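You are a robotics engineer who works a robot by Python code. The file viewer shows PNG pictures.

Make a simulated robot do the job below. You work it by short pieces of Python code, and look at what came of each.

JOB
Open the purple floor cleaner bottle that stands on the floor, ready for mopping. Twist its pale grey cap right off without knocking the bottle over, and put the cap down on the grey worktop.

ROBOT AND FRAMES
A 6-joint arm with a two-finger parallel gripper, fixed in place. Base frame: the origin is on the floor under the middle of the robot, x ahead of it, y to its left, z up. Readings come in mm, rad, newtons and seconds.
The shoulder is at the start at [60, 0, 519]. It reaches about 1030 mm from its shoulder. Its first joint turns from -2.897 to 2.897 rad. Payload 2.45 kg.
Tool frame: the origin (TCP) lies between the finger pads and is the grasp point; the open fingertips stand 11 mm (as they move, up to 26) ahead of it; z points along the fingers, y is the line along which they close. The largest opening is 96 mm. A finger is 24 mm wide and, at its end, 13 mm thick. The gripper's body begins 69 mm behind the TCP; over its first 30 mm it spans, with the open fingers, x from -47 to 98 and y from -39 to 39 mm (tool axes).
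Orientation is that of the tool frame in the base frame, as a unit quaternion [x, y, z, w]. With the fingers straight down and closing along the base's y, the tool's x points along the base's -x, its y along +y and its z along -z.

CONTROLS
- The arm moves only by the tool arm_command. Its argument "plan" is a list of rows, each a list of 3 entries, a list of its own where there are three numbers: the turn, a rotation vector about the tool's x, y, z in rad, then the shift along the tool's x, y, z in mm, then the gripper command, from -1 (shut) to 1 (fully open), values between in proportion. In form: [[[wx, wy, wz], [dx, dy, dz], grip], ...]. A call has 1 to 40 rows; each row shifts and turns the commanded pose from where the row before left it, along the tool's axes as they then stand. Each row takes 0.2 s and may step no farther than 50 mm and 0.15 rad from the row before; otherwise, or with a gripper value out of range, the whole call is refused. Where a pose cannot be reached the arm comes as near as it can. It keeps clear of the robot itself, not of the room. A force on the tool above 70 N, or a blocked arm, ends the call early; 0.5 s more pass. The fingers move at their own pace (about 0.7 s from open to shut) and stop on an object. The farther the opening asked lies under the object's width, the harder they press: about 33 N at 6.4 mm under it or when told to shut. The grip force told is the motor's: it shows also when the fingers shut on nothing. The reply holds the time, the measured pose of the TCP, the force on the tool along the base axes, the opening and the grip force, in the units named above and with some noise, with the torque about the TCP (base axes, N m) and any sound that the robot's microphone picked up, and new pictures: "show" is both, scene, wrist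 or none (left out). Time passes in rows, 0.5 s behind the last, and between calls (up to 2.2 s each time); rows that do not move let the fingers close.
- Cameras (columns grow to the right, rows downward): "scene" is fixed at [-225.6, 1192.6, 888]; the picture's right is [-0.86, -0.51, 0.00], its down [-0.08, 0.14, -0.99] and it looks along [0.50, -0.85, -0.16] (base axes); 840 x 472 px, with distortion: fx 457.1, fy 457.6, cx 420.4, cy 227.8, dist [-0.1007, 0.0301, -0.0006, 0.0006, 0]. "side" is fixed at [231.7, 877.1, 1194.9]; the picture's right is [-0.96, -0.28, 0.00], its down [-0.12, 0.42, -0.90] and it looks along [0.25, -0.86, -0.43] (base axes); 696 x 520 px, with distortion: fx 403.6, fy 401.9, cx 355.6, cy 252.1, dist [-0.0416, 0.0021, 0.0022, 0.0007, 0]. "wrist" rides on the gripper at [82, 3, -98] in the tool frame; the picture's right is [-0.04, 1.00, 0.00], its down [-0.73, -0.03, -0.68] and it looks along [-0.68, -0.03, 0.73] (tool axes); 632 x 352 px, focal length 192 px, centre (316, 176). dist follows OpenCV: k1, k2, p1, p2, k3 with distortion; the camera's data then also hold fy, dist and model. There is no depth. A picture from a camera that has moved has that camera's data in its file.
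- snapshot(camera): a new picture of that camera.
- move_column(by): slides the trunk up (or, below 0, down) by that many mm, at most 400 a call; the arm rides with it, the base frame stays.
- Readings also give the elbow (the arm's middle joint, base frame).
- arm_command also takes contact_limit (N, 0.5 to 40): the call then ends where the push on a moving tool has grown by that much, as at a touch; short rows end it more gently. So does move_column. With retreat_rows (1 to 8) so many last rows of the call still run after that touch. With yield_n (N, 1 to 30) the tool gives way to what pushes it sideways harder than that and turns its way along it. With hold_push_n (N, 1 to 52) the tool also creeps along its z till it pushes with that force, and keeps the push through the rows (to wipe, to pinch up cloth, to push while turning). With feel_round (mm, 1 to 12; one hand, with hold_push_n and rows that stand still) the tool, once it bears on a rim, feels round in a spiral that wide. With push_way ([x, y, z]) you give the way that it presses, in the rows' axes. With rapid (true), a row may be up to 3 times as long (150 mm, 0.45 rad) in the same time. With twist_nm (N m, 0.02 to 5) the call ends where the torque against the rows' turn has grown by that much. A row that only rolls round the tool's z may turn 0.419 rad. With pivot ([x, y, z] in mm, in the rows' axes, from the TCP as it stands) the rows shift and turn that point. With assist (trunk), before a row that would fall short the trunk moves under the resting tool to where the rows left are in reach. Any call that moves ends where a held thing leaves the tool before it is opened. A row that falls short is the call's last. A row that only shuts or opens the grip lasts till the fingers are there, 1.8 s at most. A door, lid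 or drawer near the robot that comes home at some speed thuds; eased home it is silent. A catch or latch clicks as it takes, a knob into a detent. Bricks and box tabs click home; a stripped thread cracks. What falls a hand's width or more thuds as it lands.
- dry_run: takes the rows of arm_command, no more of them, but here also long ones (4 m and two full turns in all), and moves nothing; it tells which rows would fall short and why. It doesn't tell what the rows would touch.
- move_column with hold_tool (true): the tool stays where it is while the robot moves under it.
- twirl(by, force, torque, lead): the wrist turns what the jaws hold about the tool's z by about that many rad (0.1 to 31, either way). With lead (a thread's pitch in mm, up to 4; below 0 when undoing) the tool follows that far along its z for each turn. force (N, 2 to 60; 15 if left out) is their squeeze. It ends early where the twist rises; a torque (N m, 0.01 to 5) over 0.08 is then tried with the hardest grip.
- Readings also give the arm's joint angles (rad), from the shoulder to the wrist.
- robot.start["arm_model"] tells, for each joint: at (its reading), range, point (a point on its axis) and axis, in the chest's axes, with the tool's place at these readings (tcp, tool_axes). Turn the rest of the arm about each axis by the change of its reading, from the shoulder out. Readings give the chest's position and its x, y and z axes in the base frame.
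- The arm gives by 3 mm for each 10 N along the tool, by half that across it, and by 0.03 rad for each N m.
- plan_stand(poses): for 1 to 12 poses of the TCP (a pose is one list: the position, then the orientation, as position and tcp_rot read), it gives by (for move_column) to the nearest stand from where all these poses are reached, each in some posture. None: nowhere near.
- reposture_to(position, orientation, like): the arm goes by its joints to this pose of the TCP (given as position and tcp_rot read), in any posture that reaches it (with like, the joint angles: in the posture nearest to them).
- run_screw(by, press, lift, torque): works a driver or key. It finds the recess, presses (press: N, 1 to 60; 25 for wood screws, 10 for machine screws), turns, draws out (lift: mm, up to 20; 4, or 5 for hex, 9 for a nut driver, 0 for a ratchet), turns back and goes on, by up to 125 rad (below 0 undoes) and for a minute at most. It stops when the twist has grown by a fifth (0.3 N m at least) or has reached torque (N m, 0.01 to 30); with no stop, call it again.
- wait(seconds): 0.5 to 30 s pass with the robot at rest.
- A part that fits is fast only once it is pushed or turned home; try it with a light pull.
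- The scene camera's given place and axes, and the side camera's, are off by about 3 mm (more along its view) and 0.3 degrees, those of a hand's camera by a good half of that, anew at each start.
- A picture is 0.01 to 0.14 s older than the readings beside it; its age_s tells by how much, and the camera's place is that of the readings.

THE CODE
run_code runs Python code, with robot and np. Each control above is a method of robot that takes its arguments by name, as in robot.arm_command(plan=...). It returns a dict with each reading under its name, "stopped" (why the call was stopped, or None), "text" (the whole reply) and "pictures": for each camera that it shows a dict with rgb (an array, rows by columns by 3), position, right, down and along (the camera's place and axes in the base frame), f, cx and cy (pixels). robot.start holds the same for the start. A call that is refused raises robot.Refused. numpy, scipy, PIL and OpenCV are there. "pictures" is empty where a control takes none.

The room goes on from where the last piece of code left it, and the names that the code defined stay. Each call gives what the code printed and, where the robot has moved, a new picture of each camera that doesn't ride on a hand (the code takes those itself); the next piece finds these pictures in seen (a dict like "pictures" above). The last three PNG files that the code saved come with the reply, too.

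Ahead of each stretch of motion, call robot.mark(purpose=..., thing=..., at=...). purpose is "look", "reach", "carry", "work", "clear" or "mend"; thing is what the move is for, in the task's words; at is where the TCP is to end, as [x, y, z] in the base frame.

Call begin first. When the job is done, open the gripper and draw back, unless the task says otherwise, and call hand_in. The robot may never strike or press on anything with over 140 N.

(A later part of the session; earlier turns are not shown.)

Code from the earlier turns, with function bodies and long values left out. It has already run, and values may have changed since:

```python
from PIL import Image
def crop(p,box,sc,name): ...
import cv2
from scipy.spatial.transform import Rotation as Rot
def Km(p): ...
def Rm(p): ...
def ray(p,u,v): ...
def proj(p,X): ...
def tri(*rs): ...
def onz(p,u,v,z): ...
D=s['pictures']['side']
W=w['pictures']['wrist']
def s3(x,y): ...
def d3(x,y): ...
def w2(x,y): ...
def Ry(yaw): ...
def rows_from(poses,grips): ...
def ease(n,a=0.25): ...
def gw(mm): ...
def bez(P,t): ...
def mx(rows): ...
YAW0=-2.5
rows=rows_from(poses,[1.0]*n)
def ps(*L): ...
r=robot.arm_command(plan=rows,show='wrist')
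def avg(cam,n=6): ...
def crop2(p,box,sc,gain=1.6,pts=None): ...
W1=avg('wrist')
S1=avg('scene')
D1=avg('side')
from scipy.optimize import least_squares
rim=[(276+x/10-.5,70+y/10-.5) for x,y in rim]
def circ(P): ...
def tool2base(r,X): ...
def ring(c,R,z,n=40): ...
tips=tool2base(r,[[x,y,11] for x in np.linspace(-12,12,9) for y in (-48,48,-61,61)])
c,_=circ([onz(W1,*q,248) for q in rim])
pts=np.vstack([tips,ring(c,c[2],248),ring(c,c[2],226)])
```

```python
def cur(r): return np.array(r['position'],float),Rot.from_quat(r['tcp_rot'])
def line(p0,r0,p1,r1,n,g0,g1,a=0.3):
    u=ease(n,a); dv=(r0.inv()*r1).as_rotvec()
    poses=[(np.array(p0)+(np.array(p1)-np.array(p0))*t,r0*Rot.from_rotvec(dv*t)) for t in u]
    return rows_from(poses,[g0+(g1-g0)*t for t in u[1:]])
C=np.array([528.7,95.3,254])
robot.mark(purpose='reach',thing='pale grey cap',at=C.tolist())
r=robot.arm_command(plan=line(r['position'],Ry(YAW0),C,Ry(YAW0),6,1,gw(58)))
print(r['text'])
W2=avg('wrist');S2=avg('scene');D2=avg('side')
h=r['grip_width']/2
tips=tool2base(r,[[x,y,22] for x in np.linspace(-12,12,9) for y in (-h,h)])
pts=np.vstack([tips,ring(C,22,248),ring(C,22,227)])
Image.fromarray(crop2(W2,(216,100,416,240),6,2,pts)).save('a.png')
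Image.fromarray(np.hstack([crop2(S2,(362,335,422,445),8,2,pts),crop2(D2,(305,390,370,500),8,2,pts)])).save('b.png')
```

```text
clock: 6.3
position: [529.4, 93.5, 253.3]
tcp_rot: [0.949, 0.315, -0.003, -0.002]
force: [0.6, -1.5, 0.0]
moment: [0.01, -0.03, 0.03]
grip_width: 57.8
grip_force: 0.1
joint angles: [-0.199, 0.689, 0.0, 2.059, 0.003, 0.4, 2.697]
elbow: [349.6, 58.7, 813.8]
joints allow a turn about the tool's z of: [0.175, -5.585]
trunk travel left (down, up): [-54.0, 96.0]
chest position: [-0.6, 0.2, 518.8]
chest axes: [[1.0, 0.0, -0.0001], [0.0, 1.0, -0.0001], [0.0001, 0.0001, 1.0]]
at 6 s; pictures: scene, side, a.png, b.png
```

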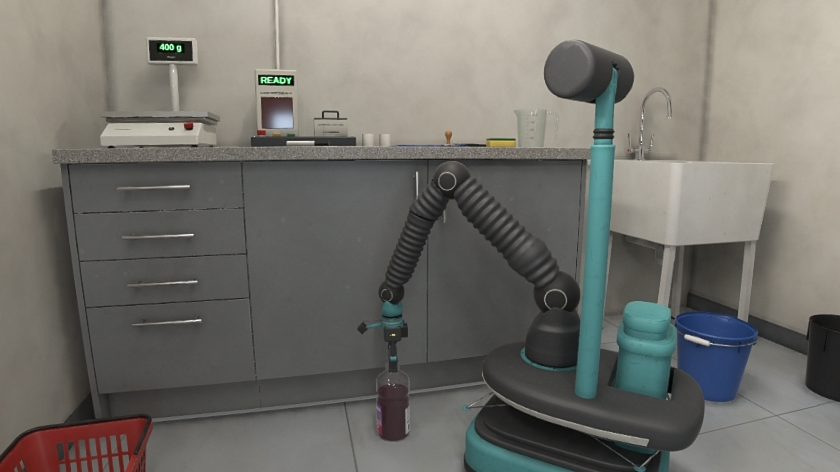

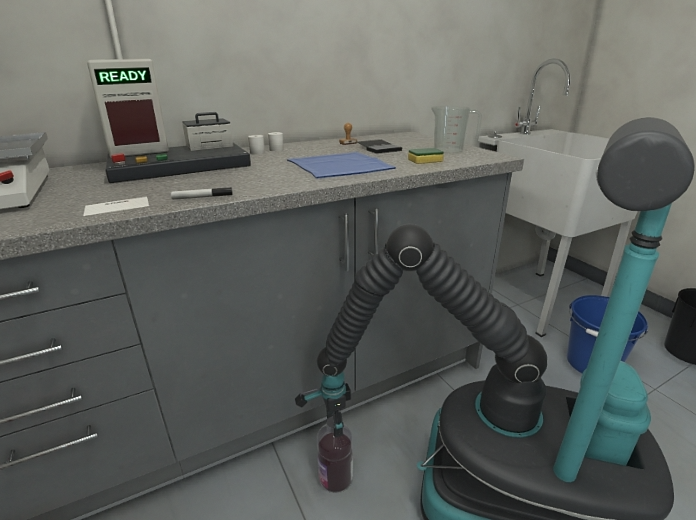

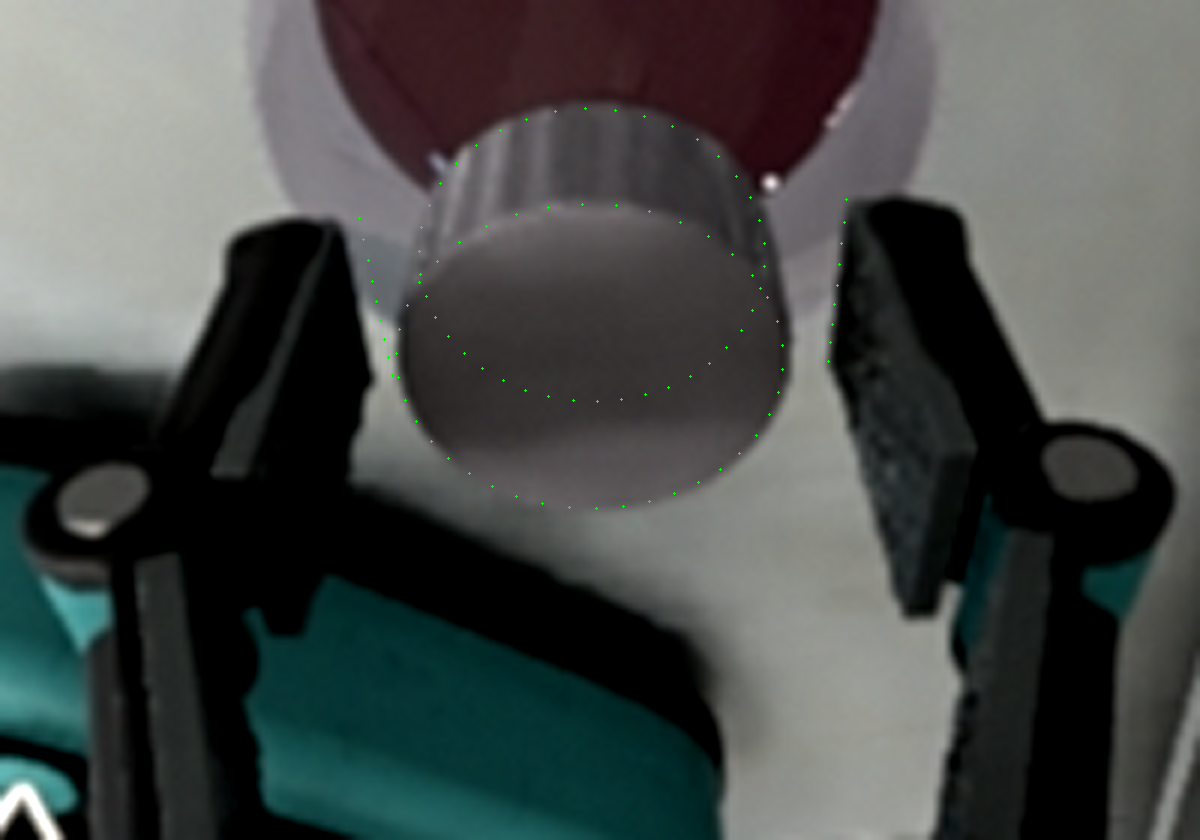

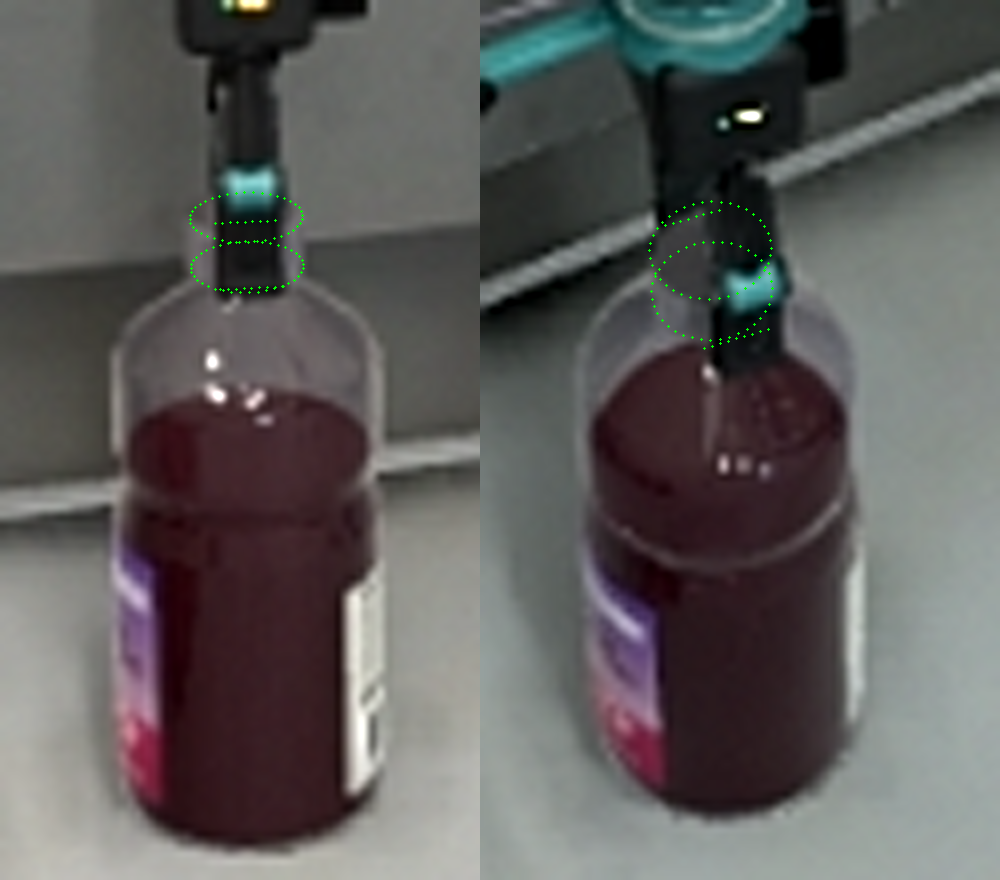

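```python
Z=[0,0,0]
r=robot.arm_command(plan=[[Z,Z,-1]])
print(r['text'])
robot.mark(purpose='work',thing='pale grey cap',at=[529,94,252])
plan=[[Z,Z,-1]]*4+[[[0,0,-0.05],Z,-1]]*7
r=robot.arm_command(plan=plan,hold_push_n=22)
print(r['text'])
def look(n=3):
    global Wn,Sn,Dn
    Wn=avg('wrist',n);Sn=avg('scene',n);Dn=avg('side',n)
    Image.fromarray(crop2(Wn,(166,20,466,260),4,2)).save('a.png')
    Image.fromarray(np.hstack([crop2(S2,(362,335,422,445),6,2),crop2(Sn,(362,335,422,445),6,2),crop2(D2,(305,390,370,500),6,2),crop2(Dn,(305,390,370,500),6,2)])).save('b.png')
look()
```

```text
clock: 7.5
position: [529.3, 93.6, 253.6]
tcp_rot: [0.949, 0.315, -0.001, -0.002]
force: [-1.1, -0.5, 0.7]
mean force: [-0.66, -0.7, 0.44]
moment: [0.03, -0.01, -0.01]
grip_width: 44.0
grip_force: 32.8
joint angles: [-0.197, 0.688, 0.0, 2.063, 0.009, 0.394, 2.691]
elbow: [348.9, 58.2, 815.9]
joints allow a turn about the tool's z of: [0.175, -5.585]
trunk travel left (down, up): [-54.0, 96.0]
chest position: [-0.7, 0.2, 518.8]
chest axes: [[1.0, -0.0001, -0.0001], [0.0001, 1.0, -0.0001], [0.0001, 0.0001, 1.0]]
clock: 10.1
position: [530.6, 93.9, 253.8]
tcp_rot: [0.883, 0.469, 0.002, -0.001]
force: [0.2, -4.3, 20.8]
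moment: [0.01, 0.16, -0.3]
grip_width: 44.0
grip_force: 33.0
joint angles: [-0.197, 0.689, 0.0, 2.058, 0.005, 0.393, 2.358]
elbow: [347.4, 56.5, 815.7]
joints allow a turn about the tool's z of: [0.698, -5.236]
trunk travel left (down, up): [-54.0, 96.0]
chest position: [-1.0, 0.1, 518.8]
chest axes: [[1.0, -0.0001, 0.0007], [0.0001, 1.0, 0.0001], [-0.0007, -0.0001, 1.0]]
at 10 s; pictures: scene, side, a.png, b.png
```

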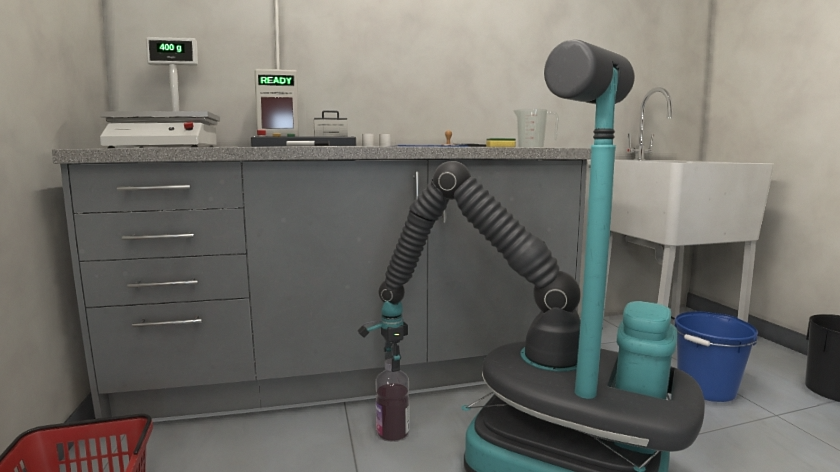

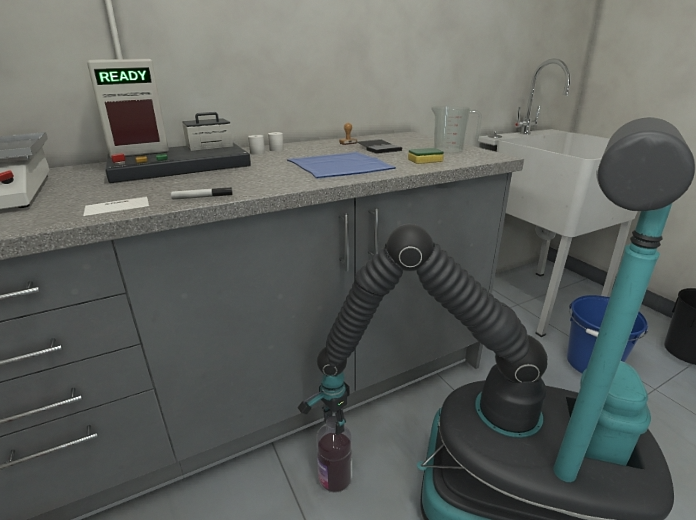

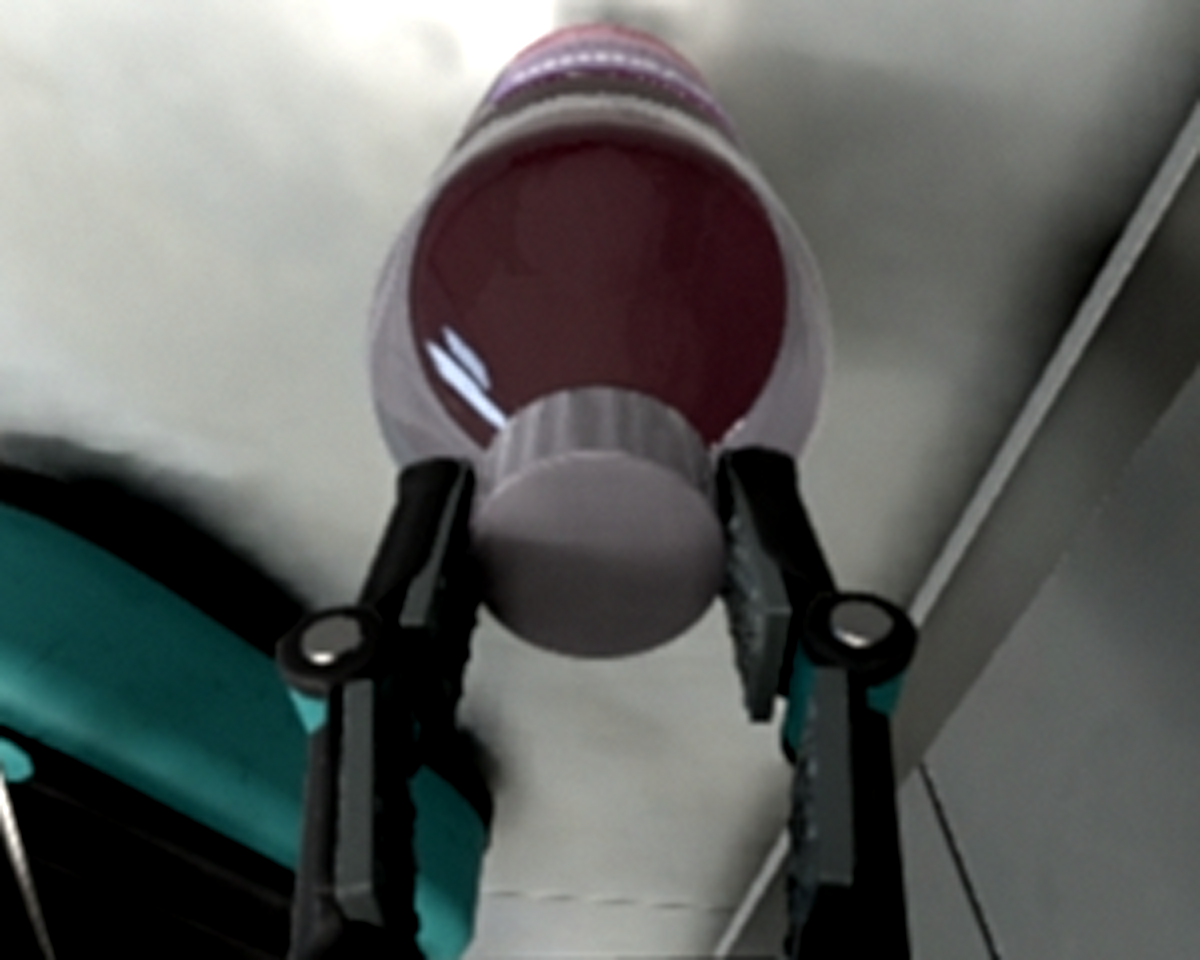

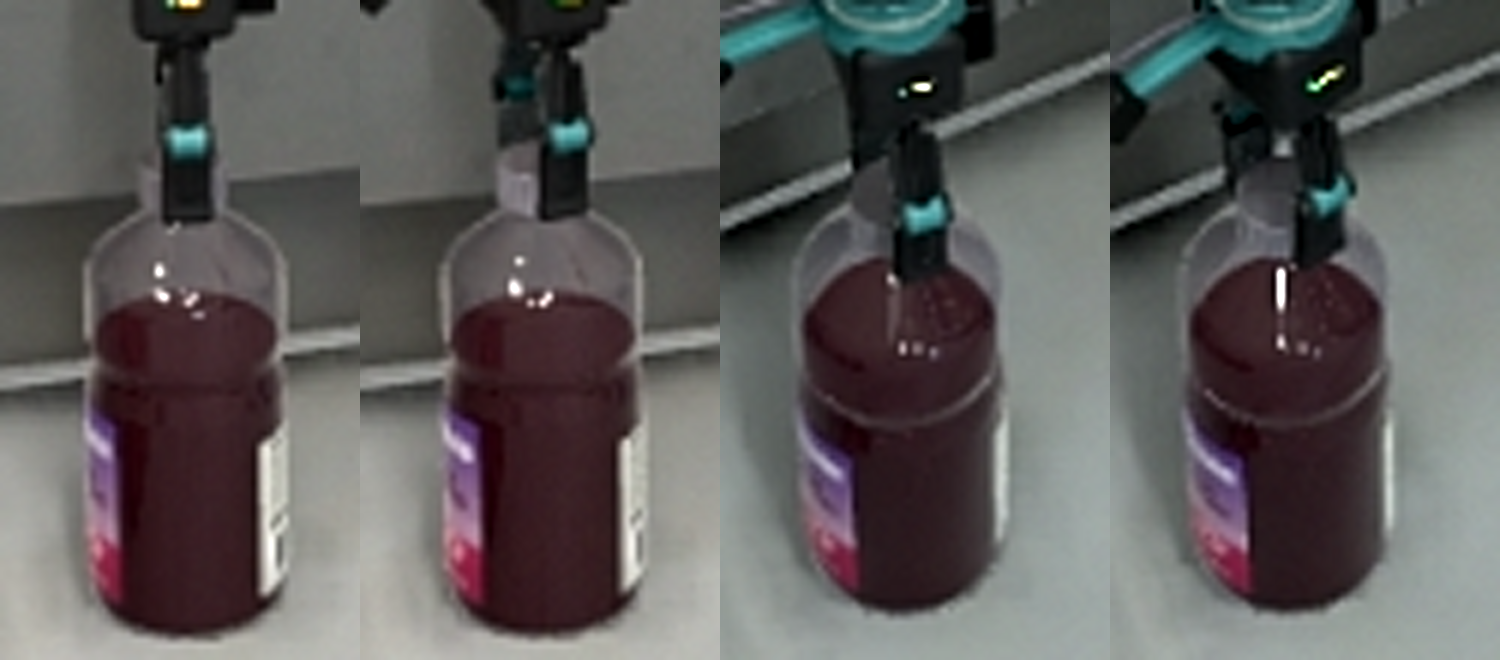

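```python
Wprev=Wn
plan=[[[0,0,-0.1],Z,-1]]*5
r=robot.arm_command(plan=plan,hold_push_n=22)
print(r['text'])
look()
Image.fromarray(np.hstack([crop2(Wprev,(266,100,366,195),7,2.5),crop2(Wn,(266,100,366,195),7,2.5)])).save('a.png')
```

```text
clock: 11.6
position: [531.1, 94.6, 255.3]
tcp_rot: [0.736, 0.677, 0.001, -0.001]
force: [1.5, -4.3, 23.7]
moment: [0.01, 0.25, -0.06]
grip_width: 44.0
grip_force: 32.9
joint angles: [-0.197, 0.689, 0.0, 2.056, 0.007, 0.396, 1.845]
elbow: [347.4, 56.5, 815.7]
joints allow a turn about the tool's z of: [1.047, -4.887]
trunk travel left (down, up): [-54.0, 96.0]
chest position: [-1.0, 0.1, 518.9]
chest axes: [[1.0, -0.0003, 0.0008], [0.0003, 1.0, 0.0001], [-0.0008, -0.0001, 1.0]]
at 12 s; pictures: scene, side, b.png, a.png
```

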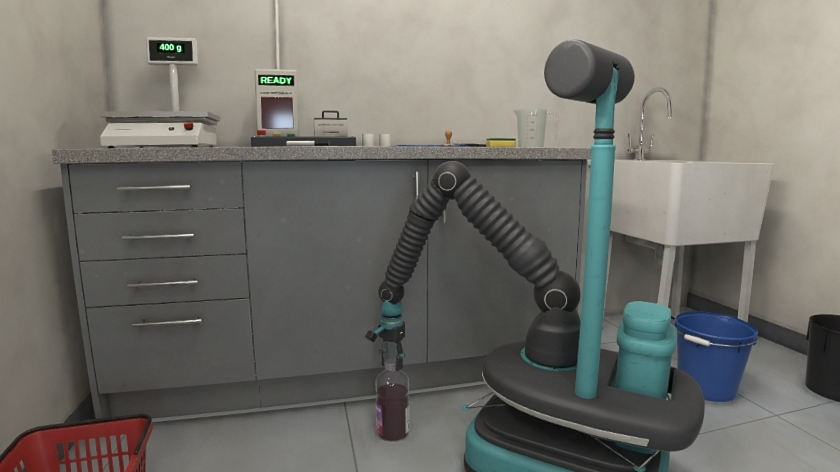

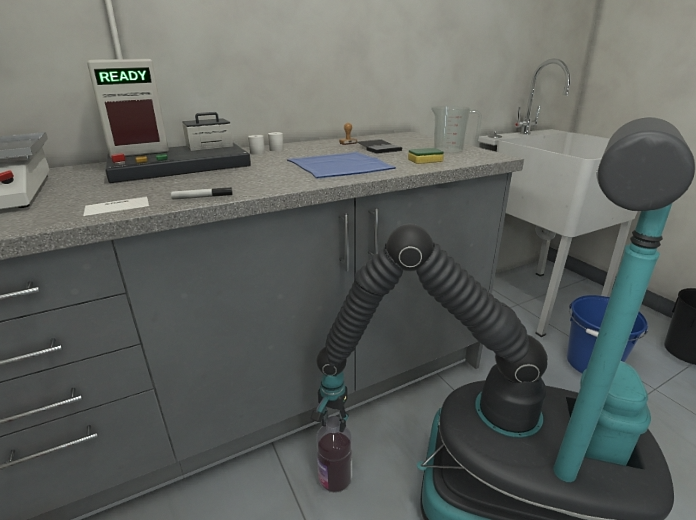

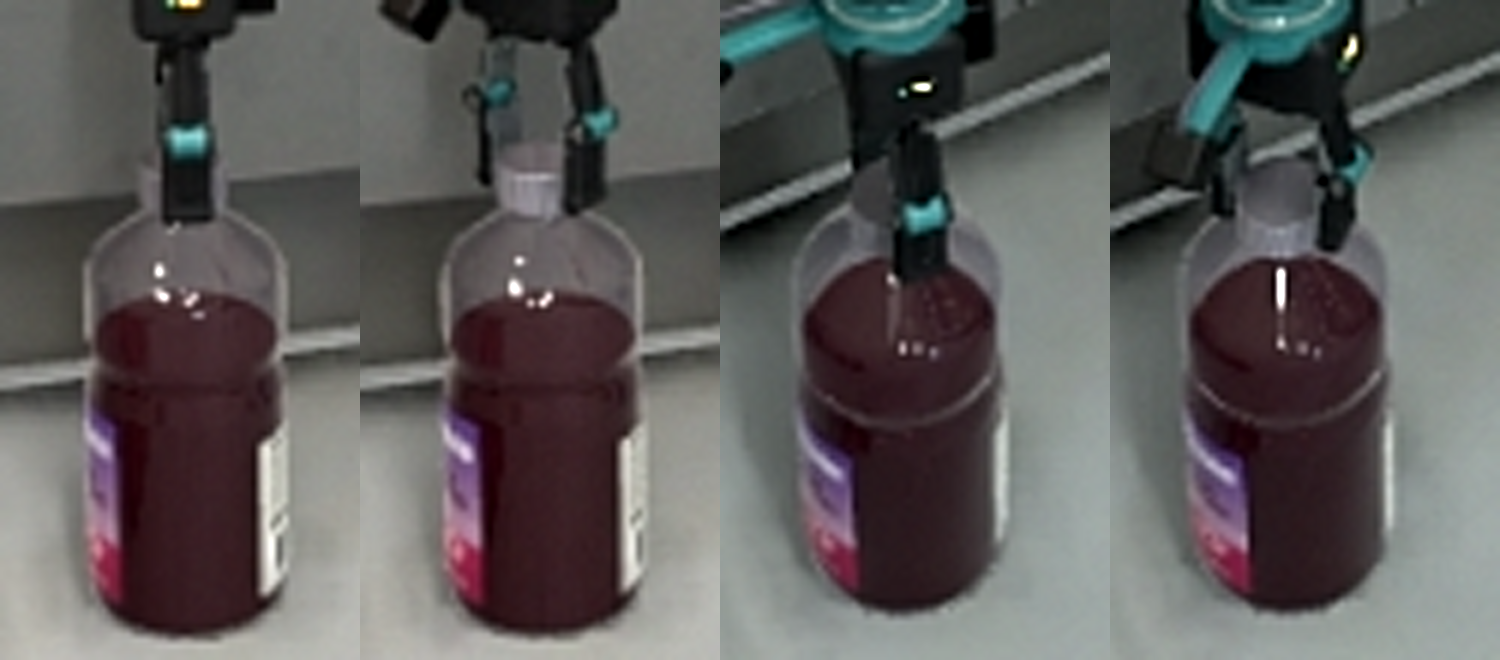

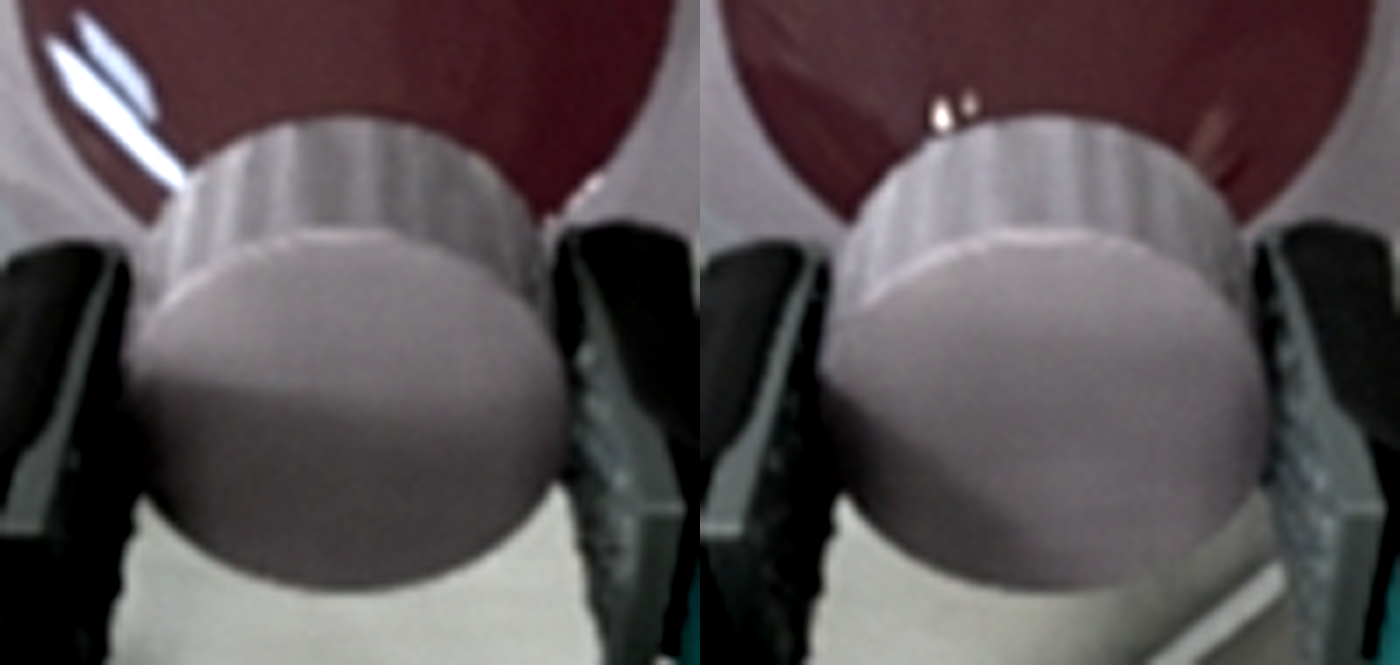

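```python
u=ease(18,0.2); TOT=4.7
plan=[[[0,0,-float(TOT*d)],Z,-1] for d in np.diff(u)]
print(mx(plan),robot.dry_run(plan=plan)['text'])
r=robot.arm_command(plan=plan,hold_push_n=3)
print(r['text'])
look()
```

```text
(np.float64(0.32538461538461555), np.float64(0.0)) every row is in reach
clock: 15.8
position: [529.4, 95.1, 257.7]
tcp_rot: [0.999, -0.046, -0.001, 0.002]
force: [-2.1, -1.3, 3.2]
moment: [0.03, 0.11, -0.01]
grip_width: 44.0
grip_force: 32.5
joint angles: [-0.201, 0.681, 0.0, 2.061, -0.003, 0.403, -2.845]
elbow: [349.4, 60.3, 817.3]
joints allow a turn about the tool's z of: [5.76, -0.175]
trunk travel left (down, up): [-54.0, 96.0]
chest position: [-0.7, 0.2, 518.8]
chest axes: [[1.0, -0.0001, 0.0], [0.0001, 1.0, -0.0001], [0.0, 0.0001, 1.0]]
at 16 s; pictures: scene, side, a.png, b.png
```

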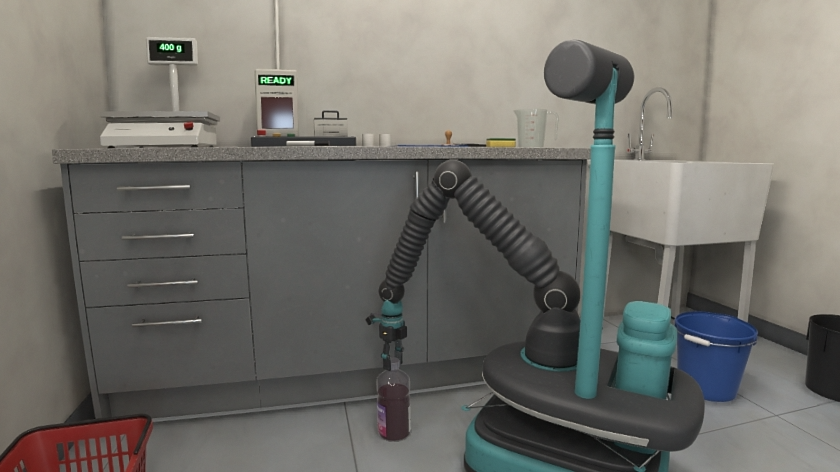

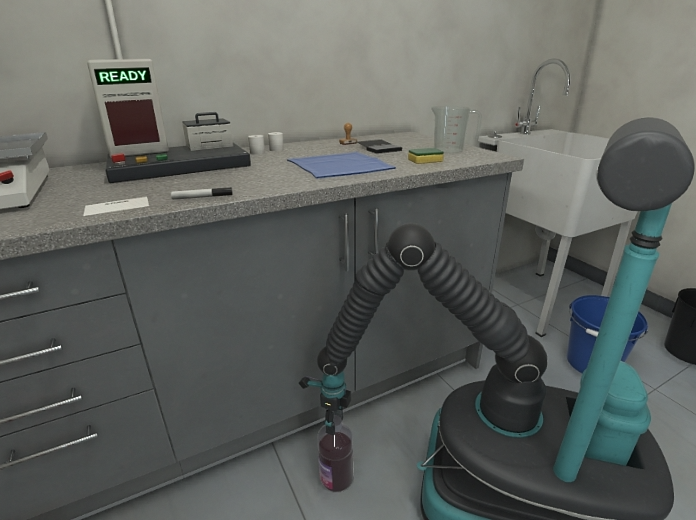

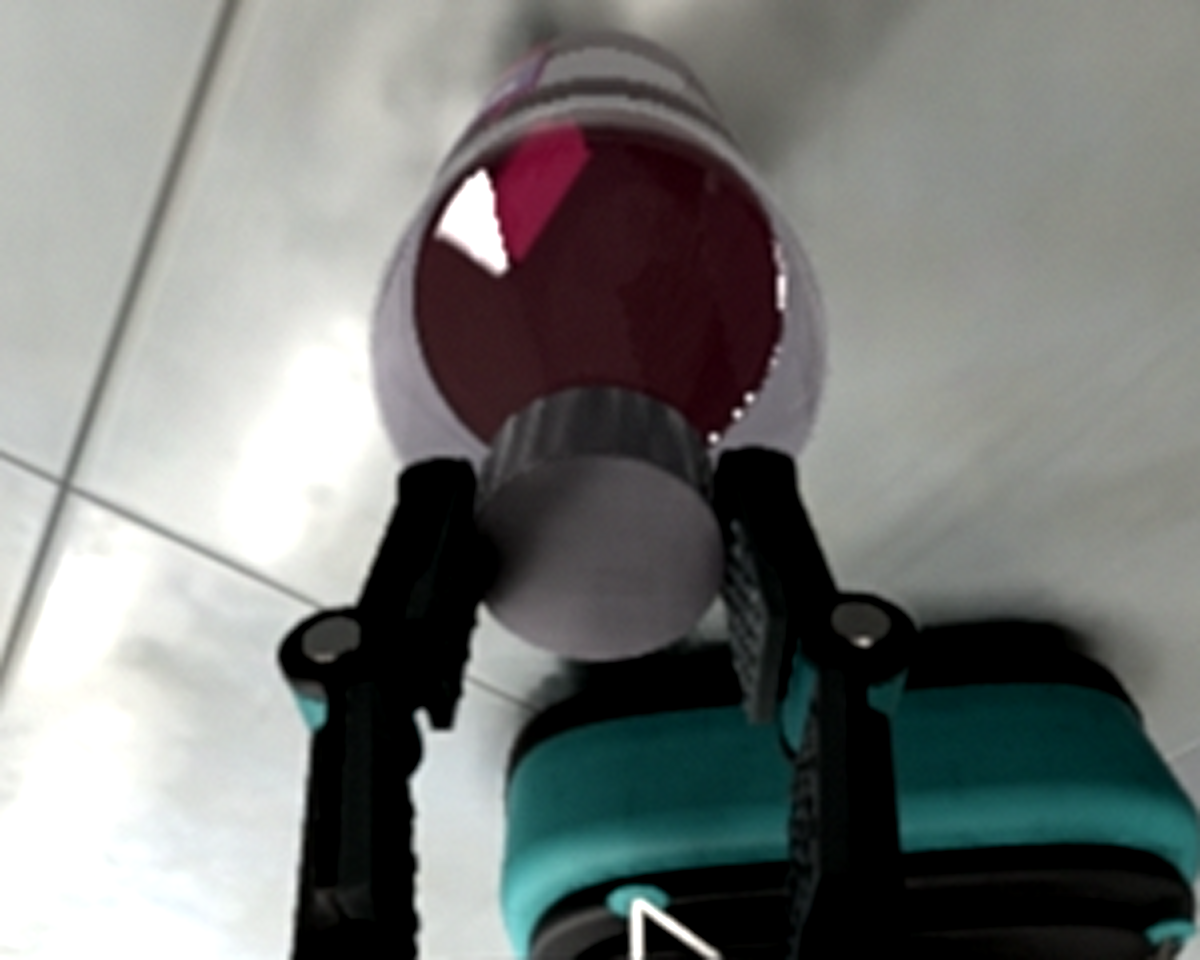

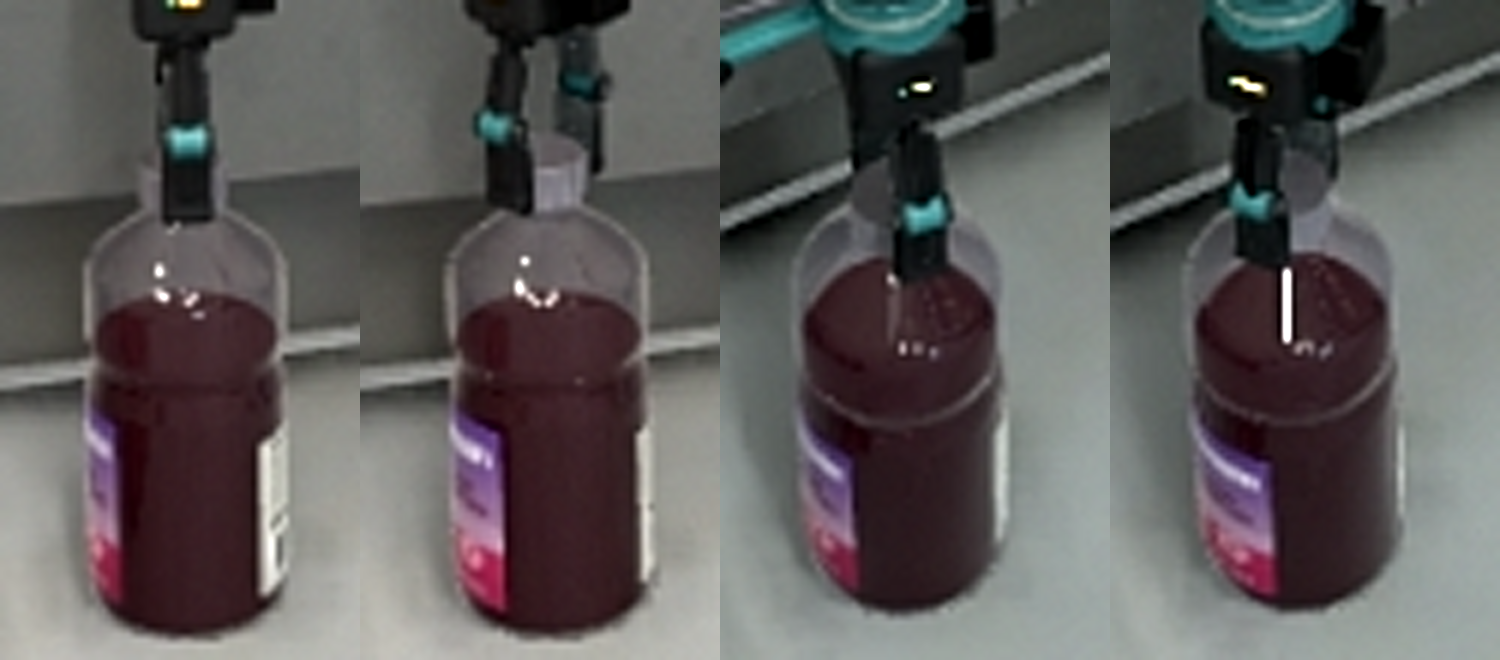

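```python
r=robot.arm_command(plan=[[Z,[0,0,-2.5],-1],[Z,Z,-1],[Z,Z,-1]])
print(r['text'])
```

```text
clock: 16.4
position: [527.9, 94.1, 259.4]
tcp_rot: [0.999, -0.046, -0.001, 0.002]
force: [-1.4, -2.3, 0.2]
mean force: [-1.81, -1.27, -0.43]
moment: [0.03, 0.01, 0.0]
grip_width: 44.0
grip_force: 33.0
joint angles: [-0.201, 0.677, 0.0, 2.063, -0.007, 0.405, -2.841]
elbow: [346.6, 54.5, 817.8]
joints allow a turn about the tool's z of: [5.76, -0.175]
trunk travel left (down, up): [-54.0, 96.0]
chest position: [-0.6, 0.2, 518.8]
chest axes: [[1.0, 0.0, -0.0001], [0.0, 1.0, -0.0001], [0.0001, 0.0001, 1.0]]
at 16 s; pictures: scene, side
```

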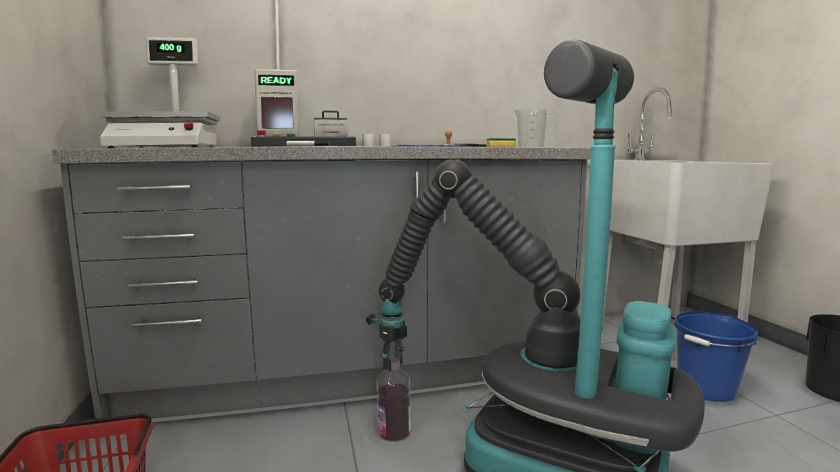

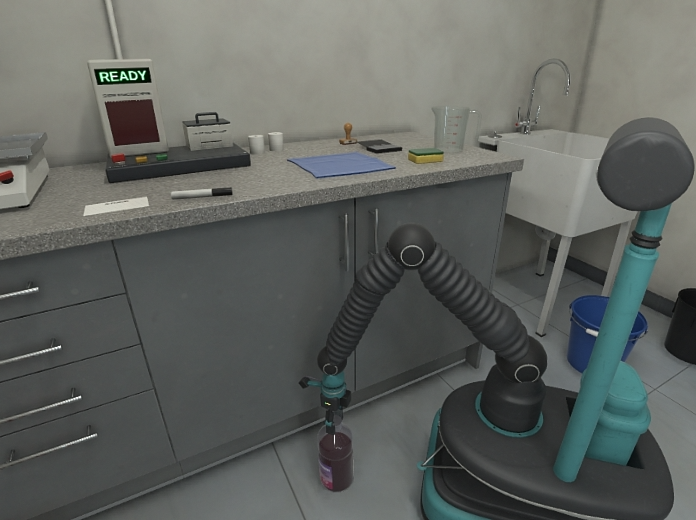

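```python
r=robot.arm_command(plan=[[Z,[0,0,-3],-1],[Z,Z,-1],[Z,Z,-1]])
print(r['text'])
look()
```

```text
clock: 17.1
position: [527.7, 94.0, 260.9]
tcp_rot: [0.999, -0.046, -0.001, 0.002]
force: [-3.1, 0.2, 0.3]
mean force: [-2.29, -0.36, -0.72]
moment: [0.0, 0.01, -0.01]
grip_width: 44.0
grip_force: 33.1
joint angles: [-0.201, 0.672, 0.0, 2.065, -0.005, 0.408, -2.843]
elbow: [343.2, 56.9, 820.2]
joints allow a turn about the tool's z of: [5.76, -0.175]
trunk travel left (down, up): [-54.0, 96.0]
chest position: [-0.7, 0.2, 518.8]
chest axes: [[1.0, 0.0001, -0.0001], [-0.0001, 1.0, -0.0001], [0.0001, 0.0001, 1.0]]
at 17 s; pictures: scene, side, a.png, b.png
```

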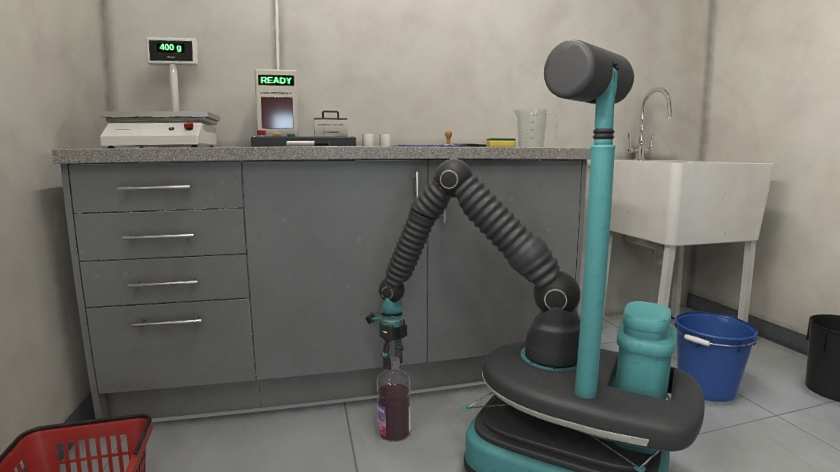

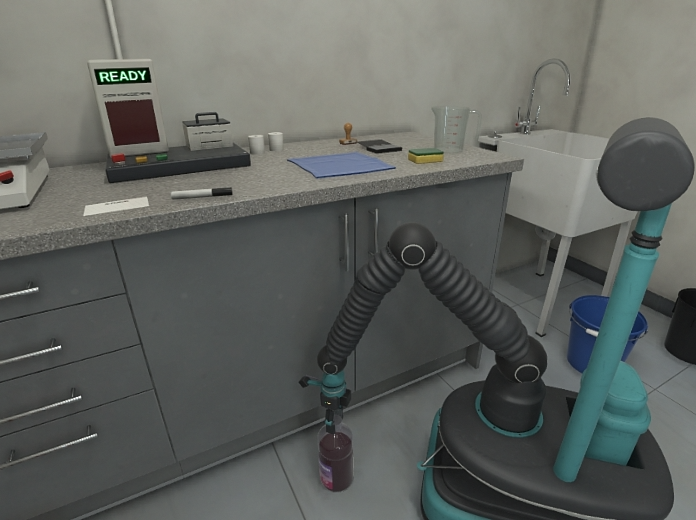

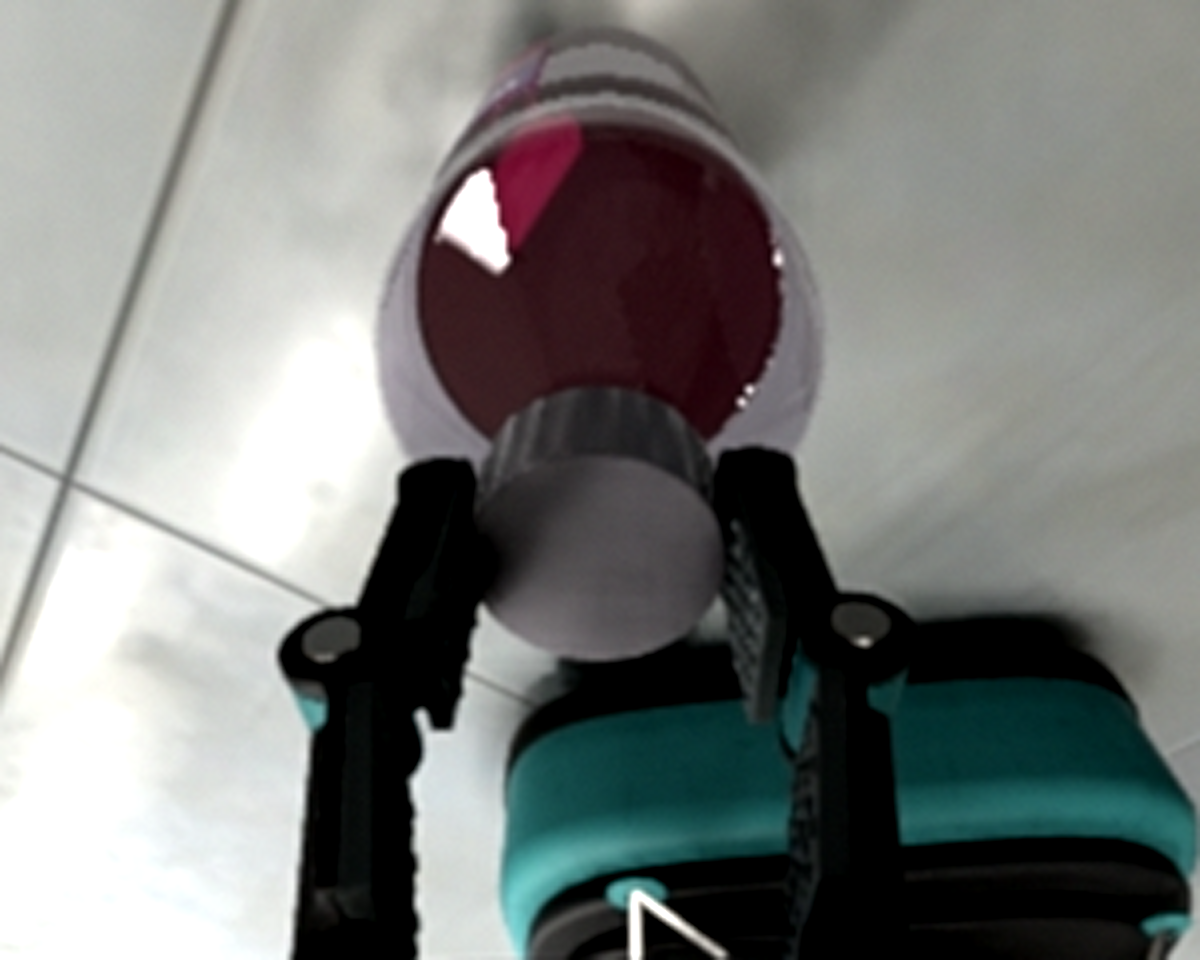

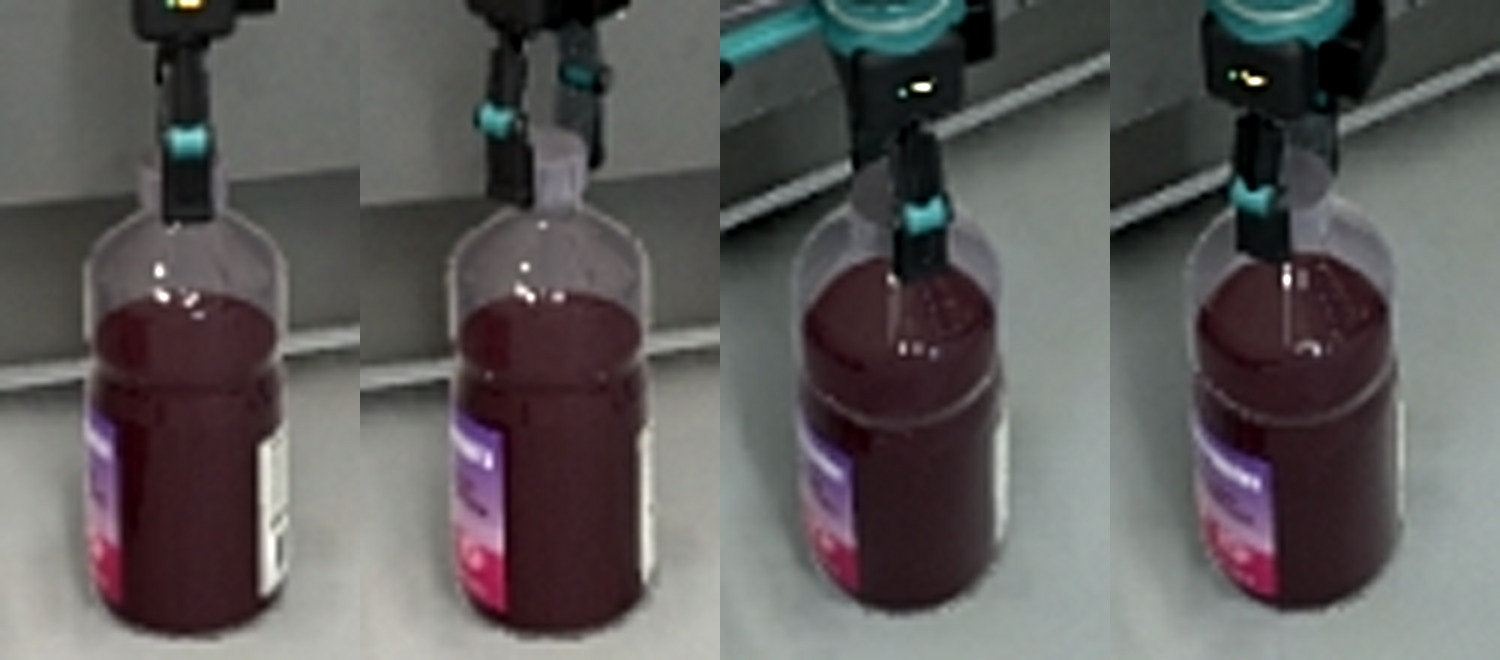

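```python
YAW1=YAW0+0.35+0.5+4.7
robot.mark(purpose='carry',thing='pale grey cap',at=[526,94,289])
Rt=Ry(YAW1)
plan=[[Z,Rt.inv().apply(d).tolist(),-1] for d in ([-1,-.3,2],[-.5,0,4],[0,0,6],[0,0,8],[0,0,8])]
r=robot.arm_command(plan=plan,contact_limit=6)
print(r['text'])
look()
xs=np.arange(200,900,0.7);ys=np.arange(200,-500,-0.7)
X,Y=np.meshgrid(xs,ys)
uv=proj(D1,np.c_[X.ravel(),Y.ravel(),np.full(X.size,915.)]).reshape(*X.shape,2).astype(np.float32)
top=cv2.remap(D1['rgb'],uv[...,0],uv[...,1],cv2.INTER_CUBIC)
def tp(x,y): return int((x-200)/.7),int((200-y)/.7)
for R_ in (450,500,550): cv2.circle(top,tp(60,0),int(R_/.7),(255,0,0),1)
for x in range(300,900,100):
    for y in range(-400,200,100):
        cv2.circle(top,tp(x,y),2,(255,255,0),-1);cv2.putText(top,f'{x},{y}',tp(x,y),0,0.4,(255,255,0))
Image.fromarray(top).save('c.png')
```

```text
clock: 19.1
position: [528.1, 95.0, 290.1]
tcp_rot: [0.999, -0.046, 0.0, 0.001]
force: [0.5, 0.0, 0.2]
moment: [-0.01, 0.0, 0.01]
grip_width: 32.8
grip_force: 0.1
joint angles: [-0.201, 0.611, 0.0, 2.072, -0.005, 0.461, -2.845]
elbow: [326.9, 53.7, 836.4]
joints allow a turn about the tool's z of: [5.76, -0.175]
trunk travel left (down, up): [-54.0, 96.0]
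chest position: [-0.6, 0.2, 518.8]
chest axes: [[1.0, 0.0, -0.0001], [0.0, 1.0, -0.0001], [0.0001, 0.0001, 1.0]]
stopped in row 5: the held thing left the tool; the commanded pose is now the measured one
at 19 s; pictures: scene, side, a.png, b.png, c.png
```

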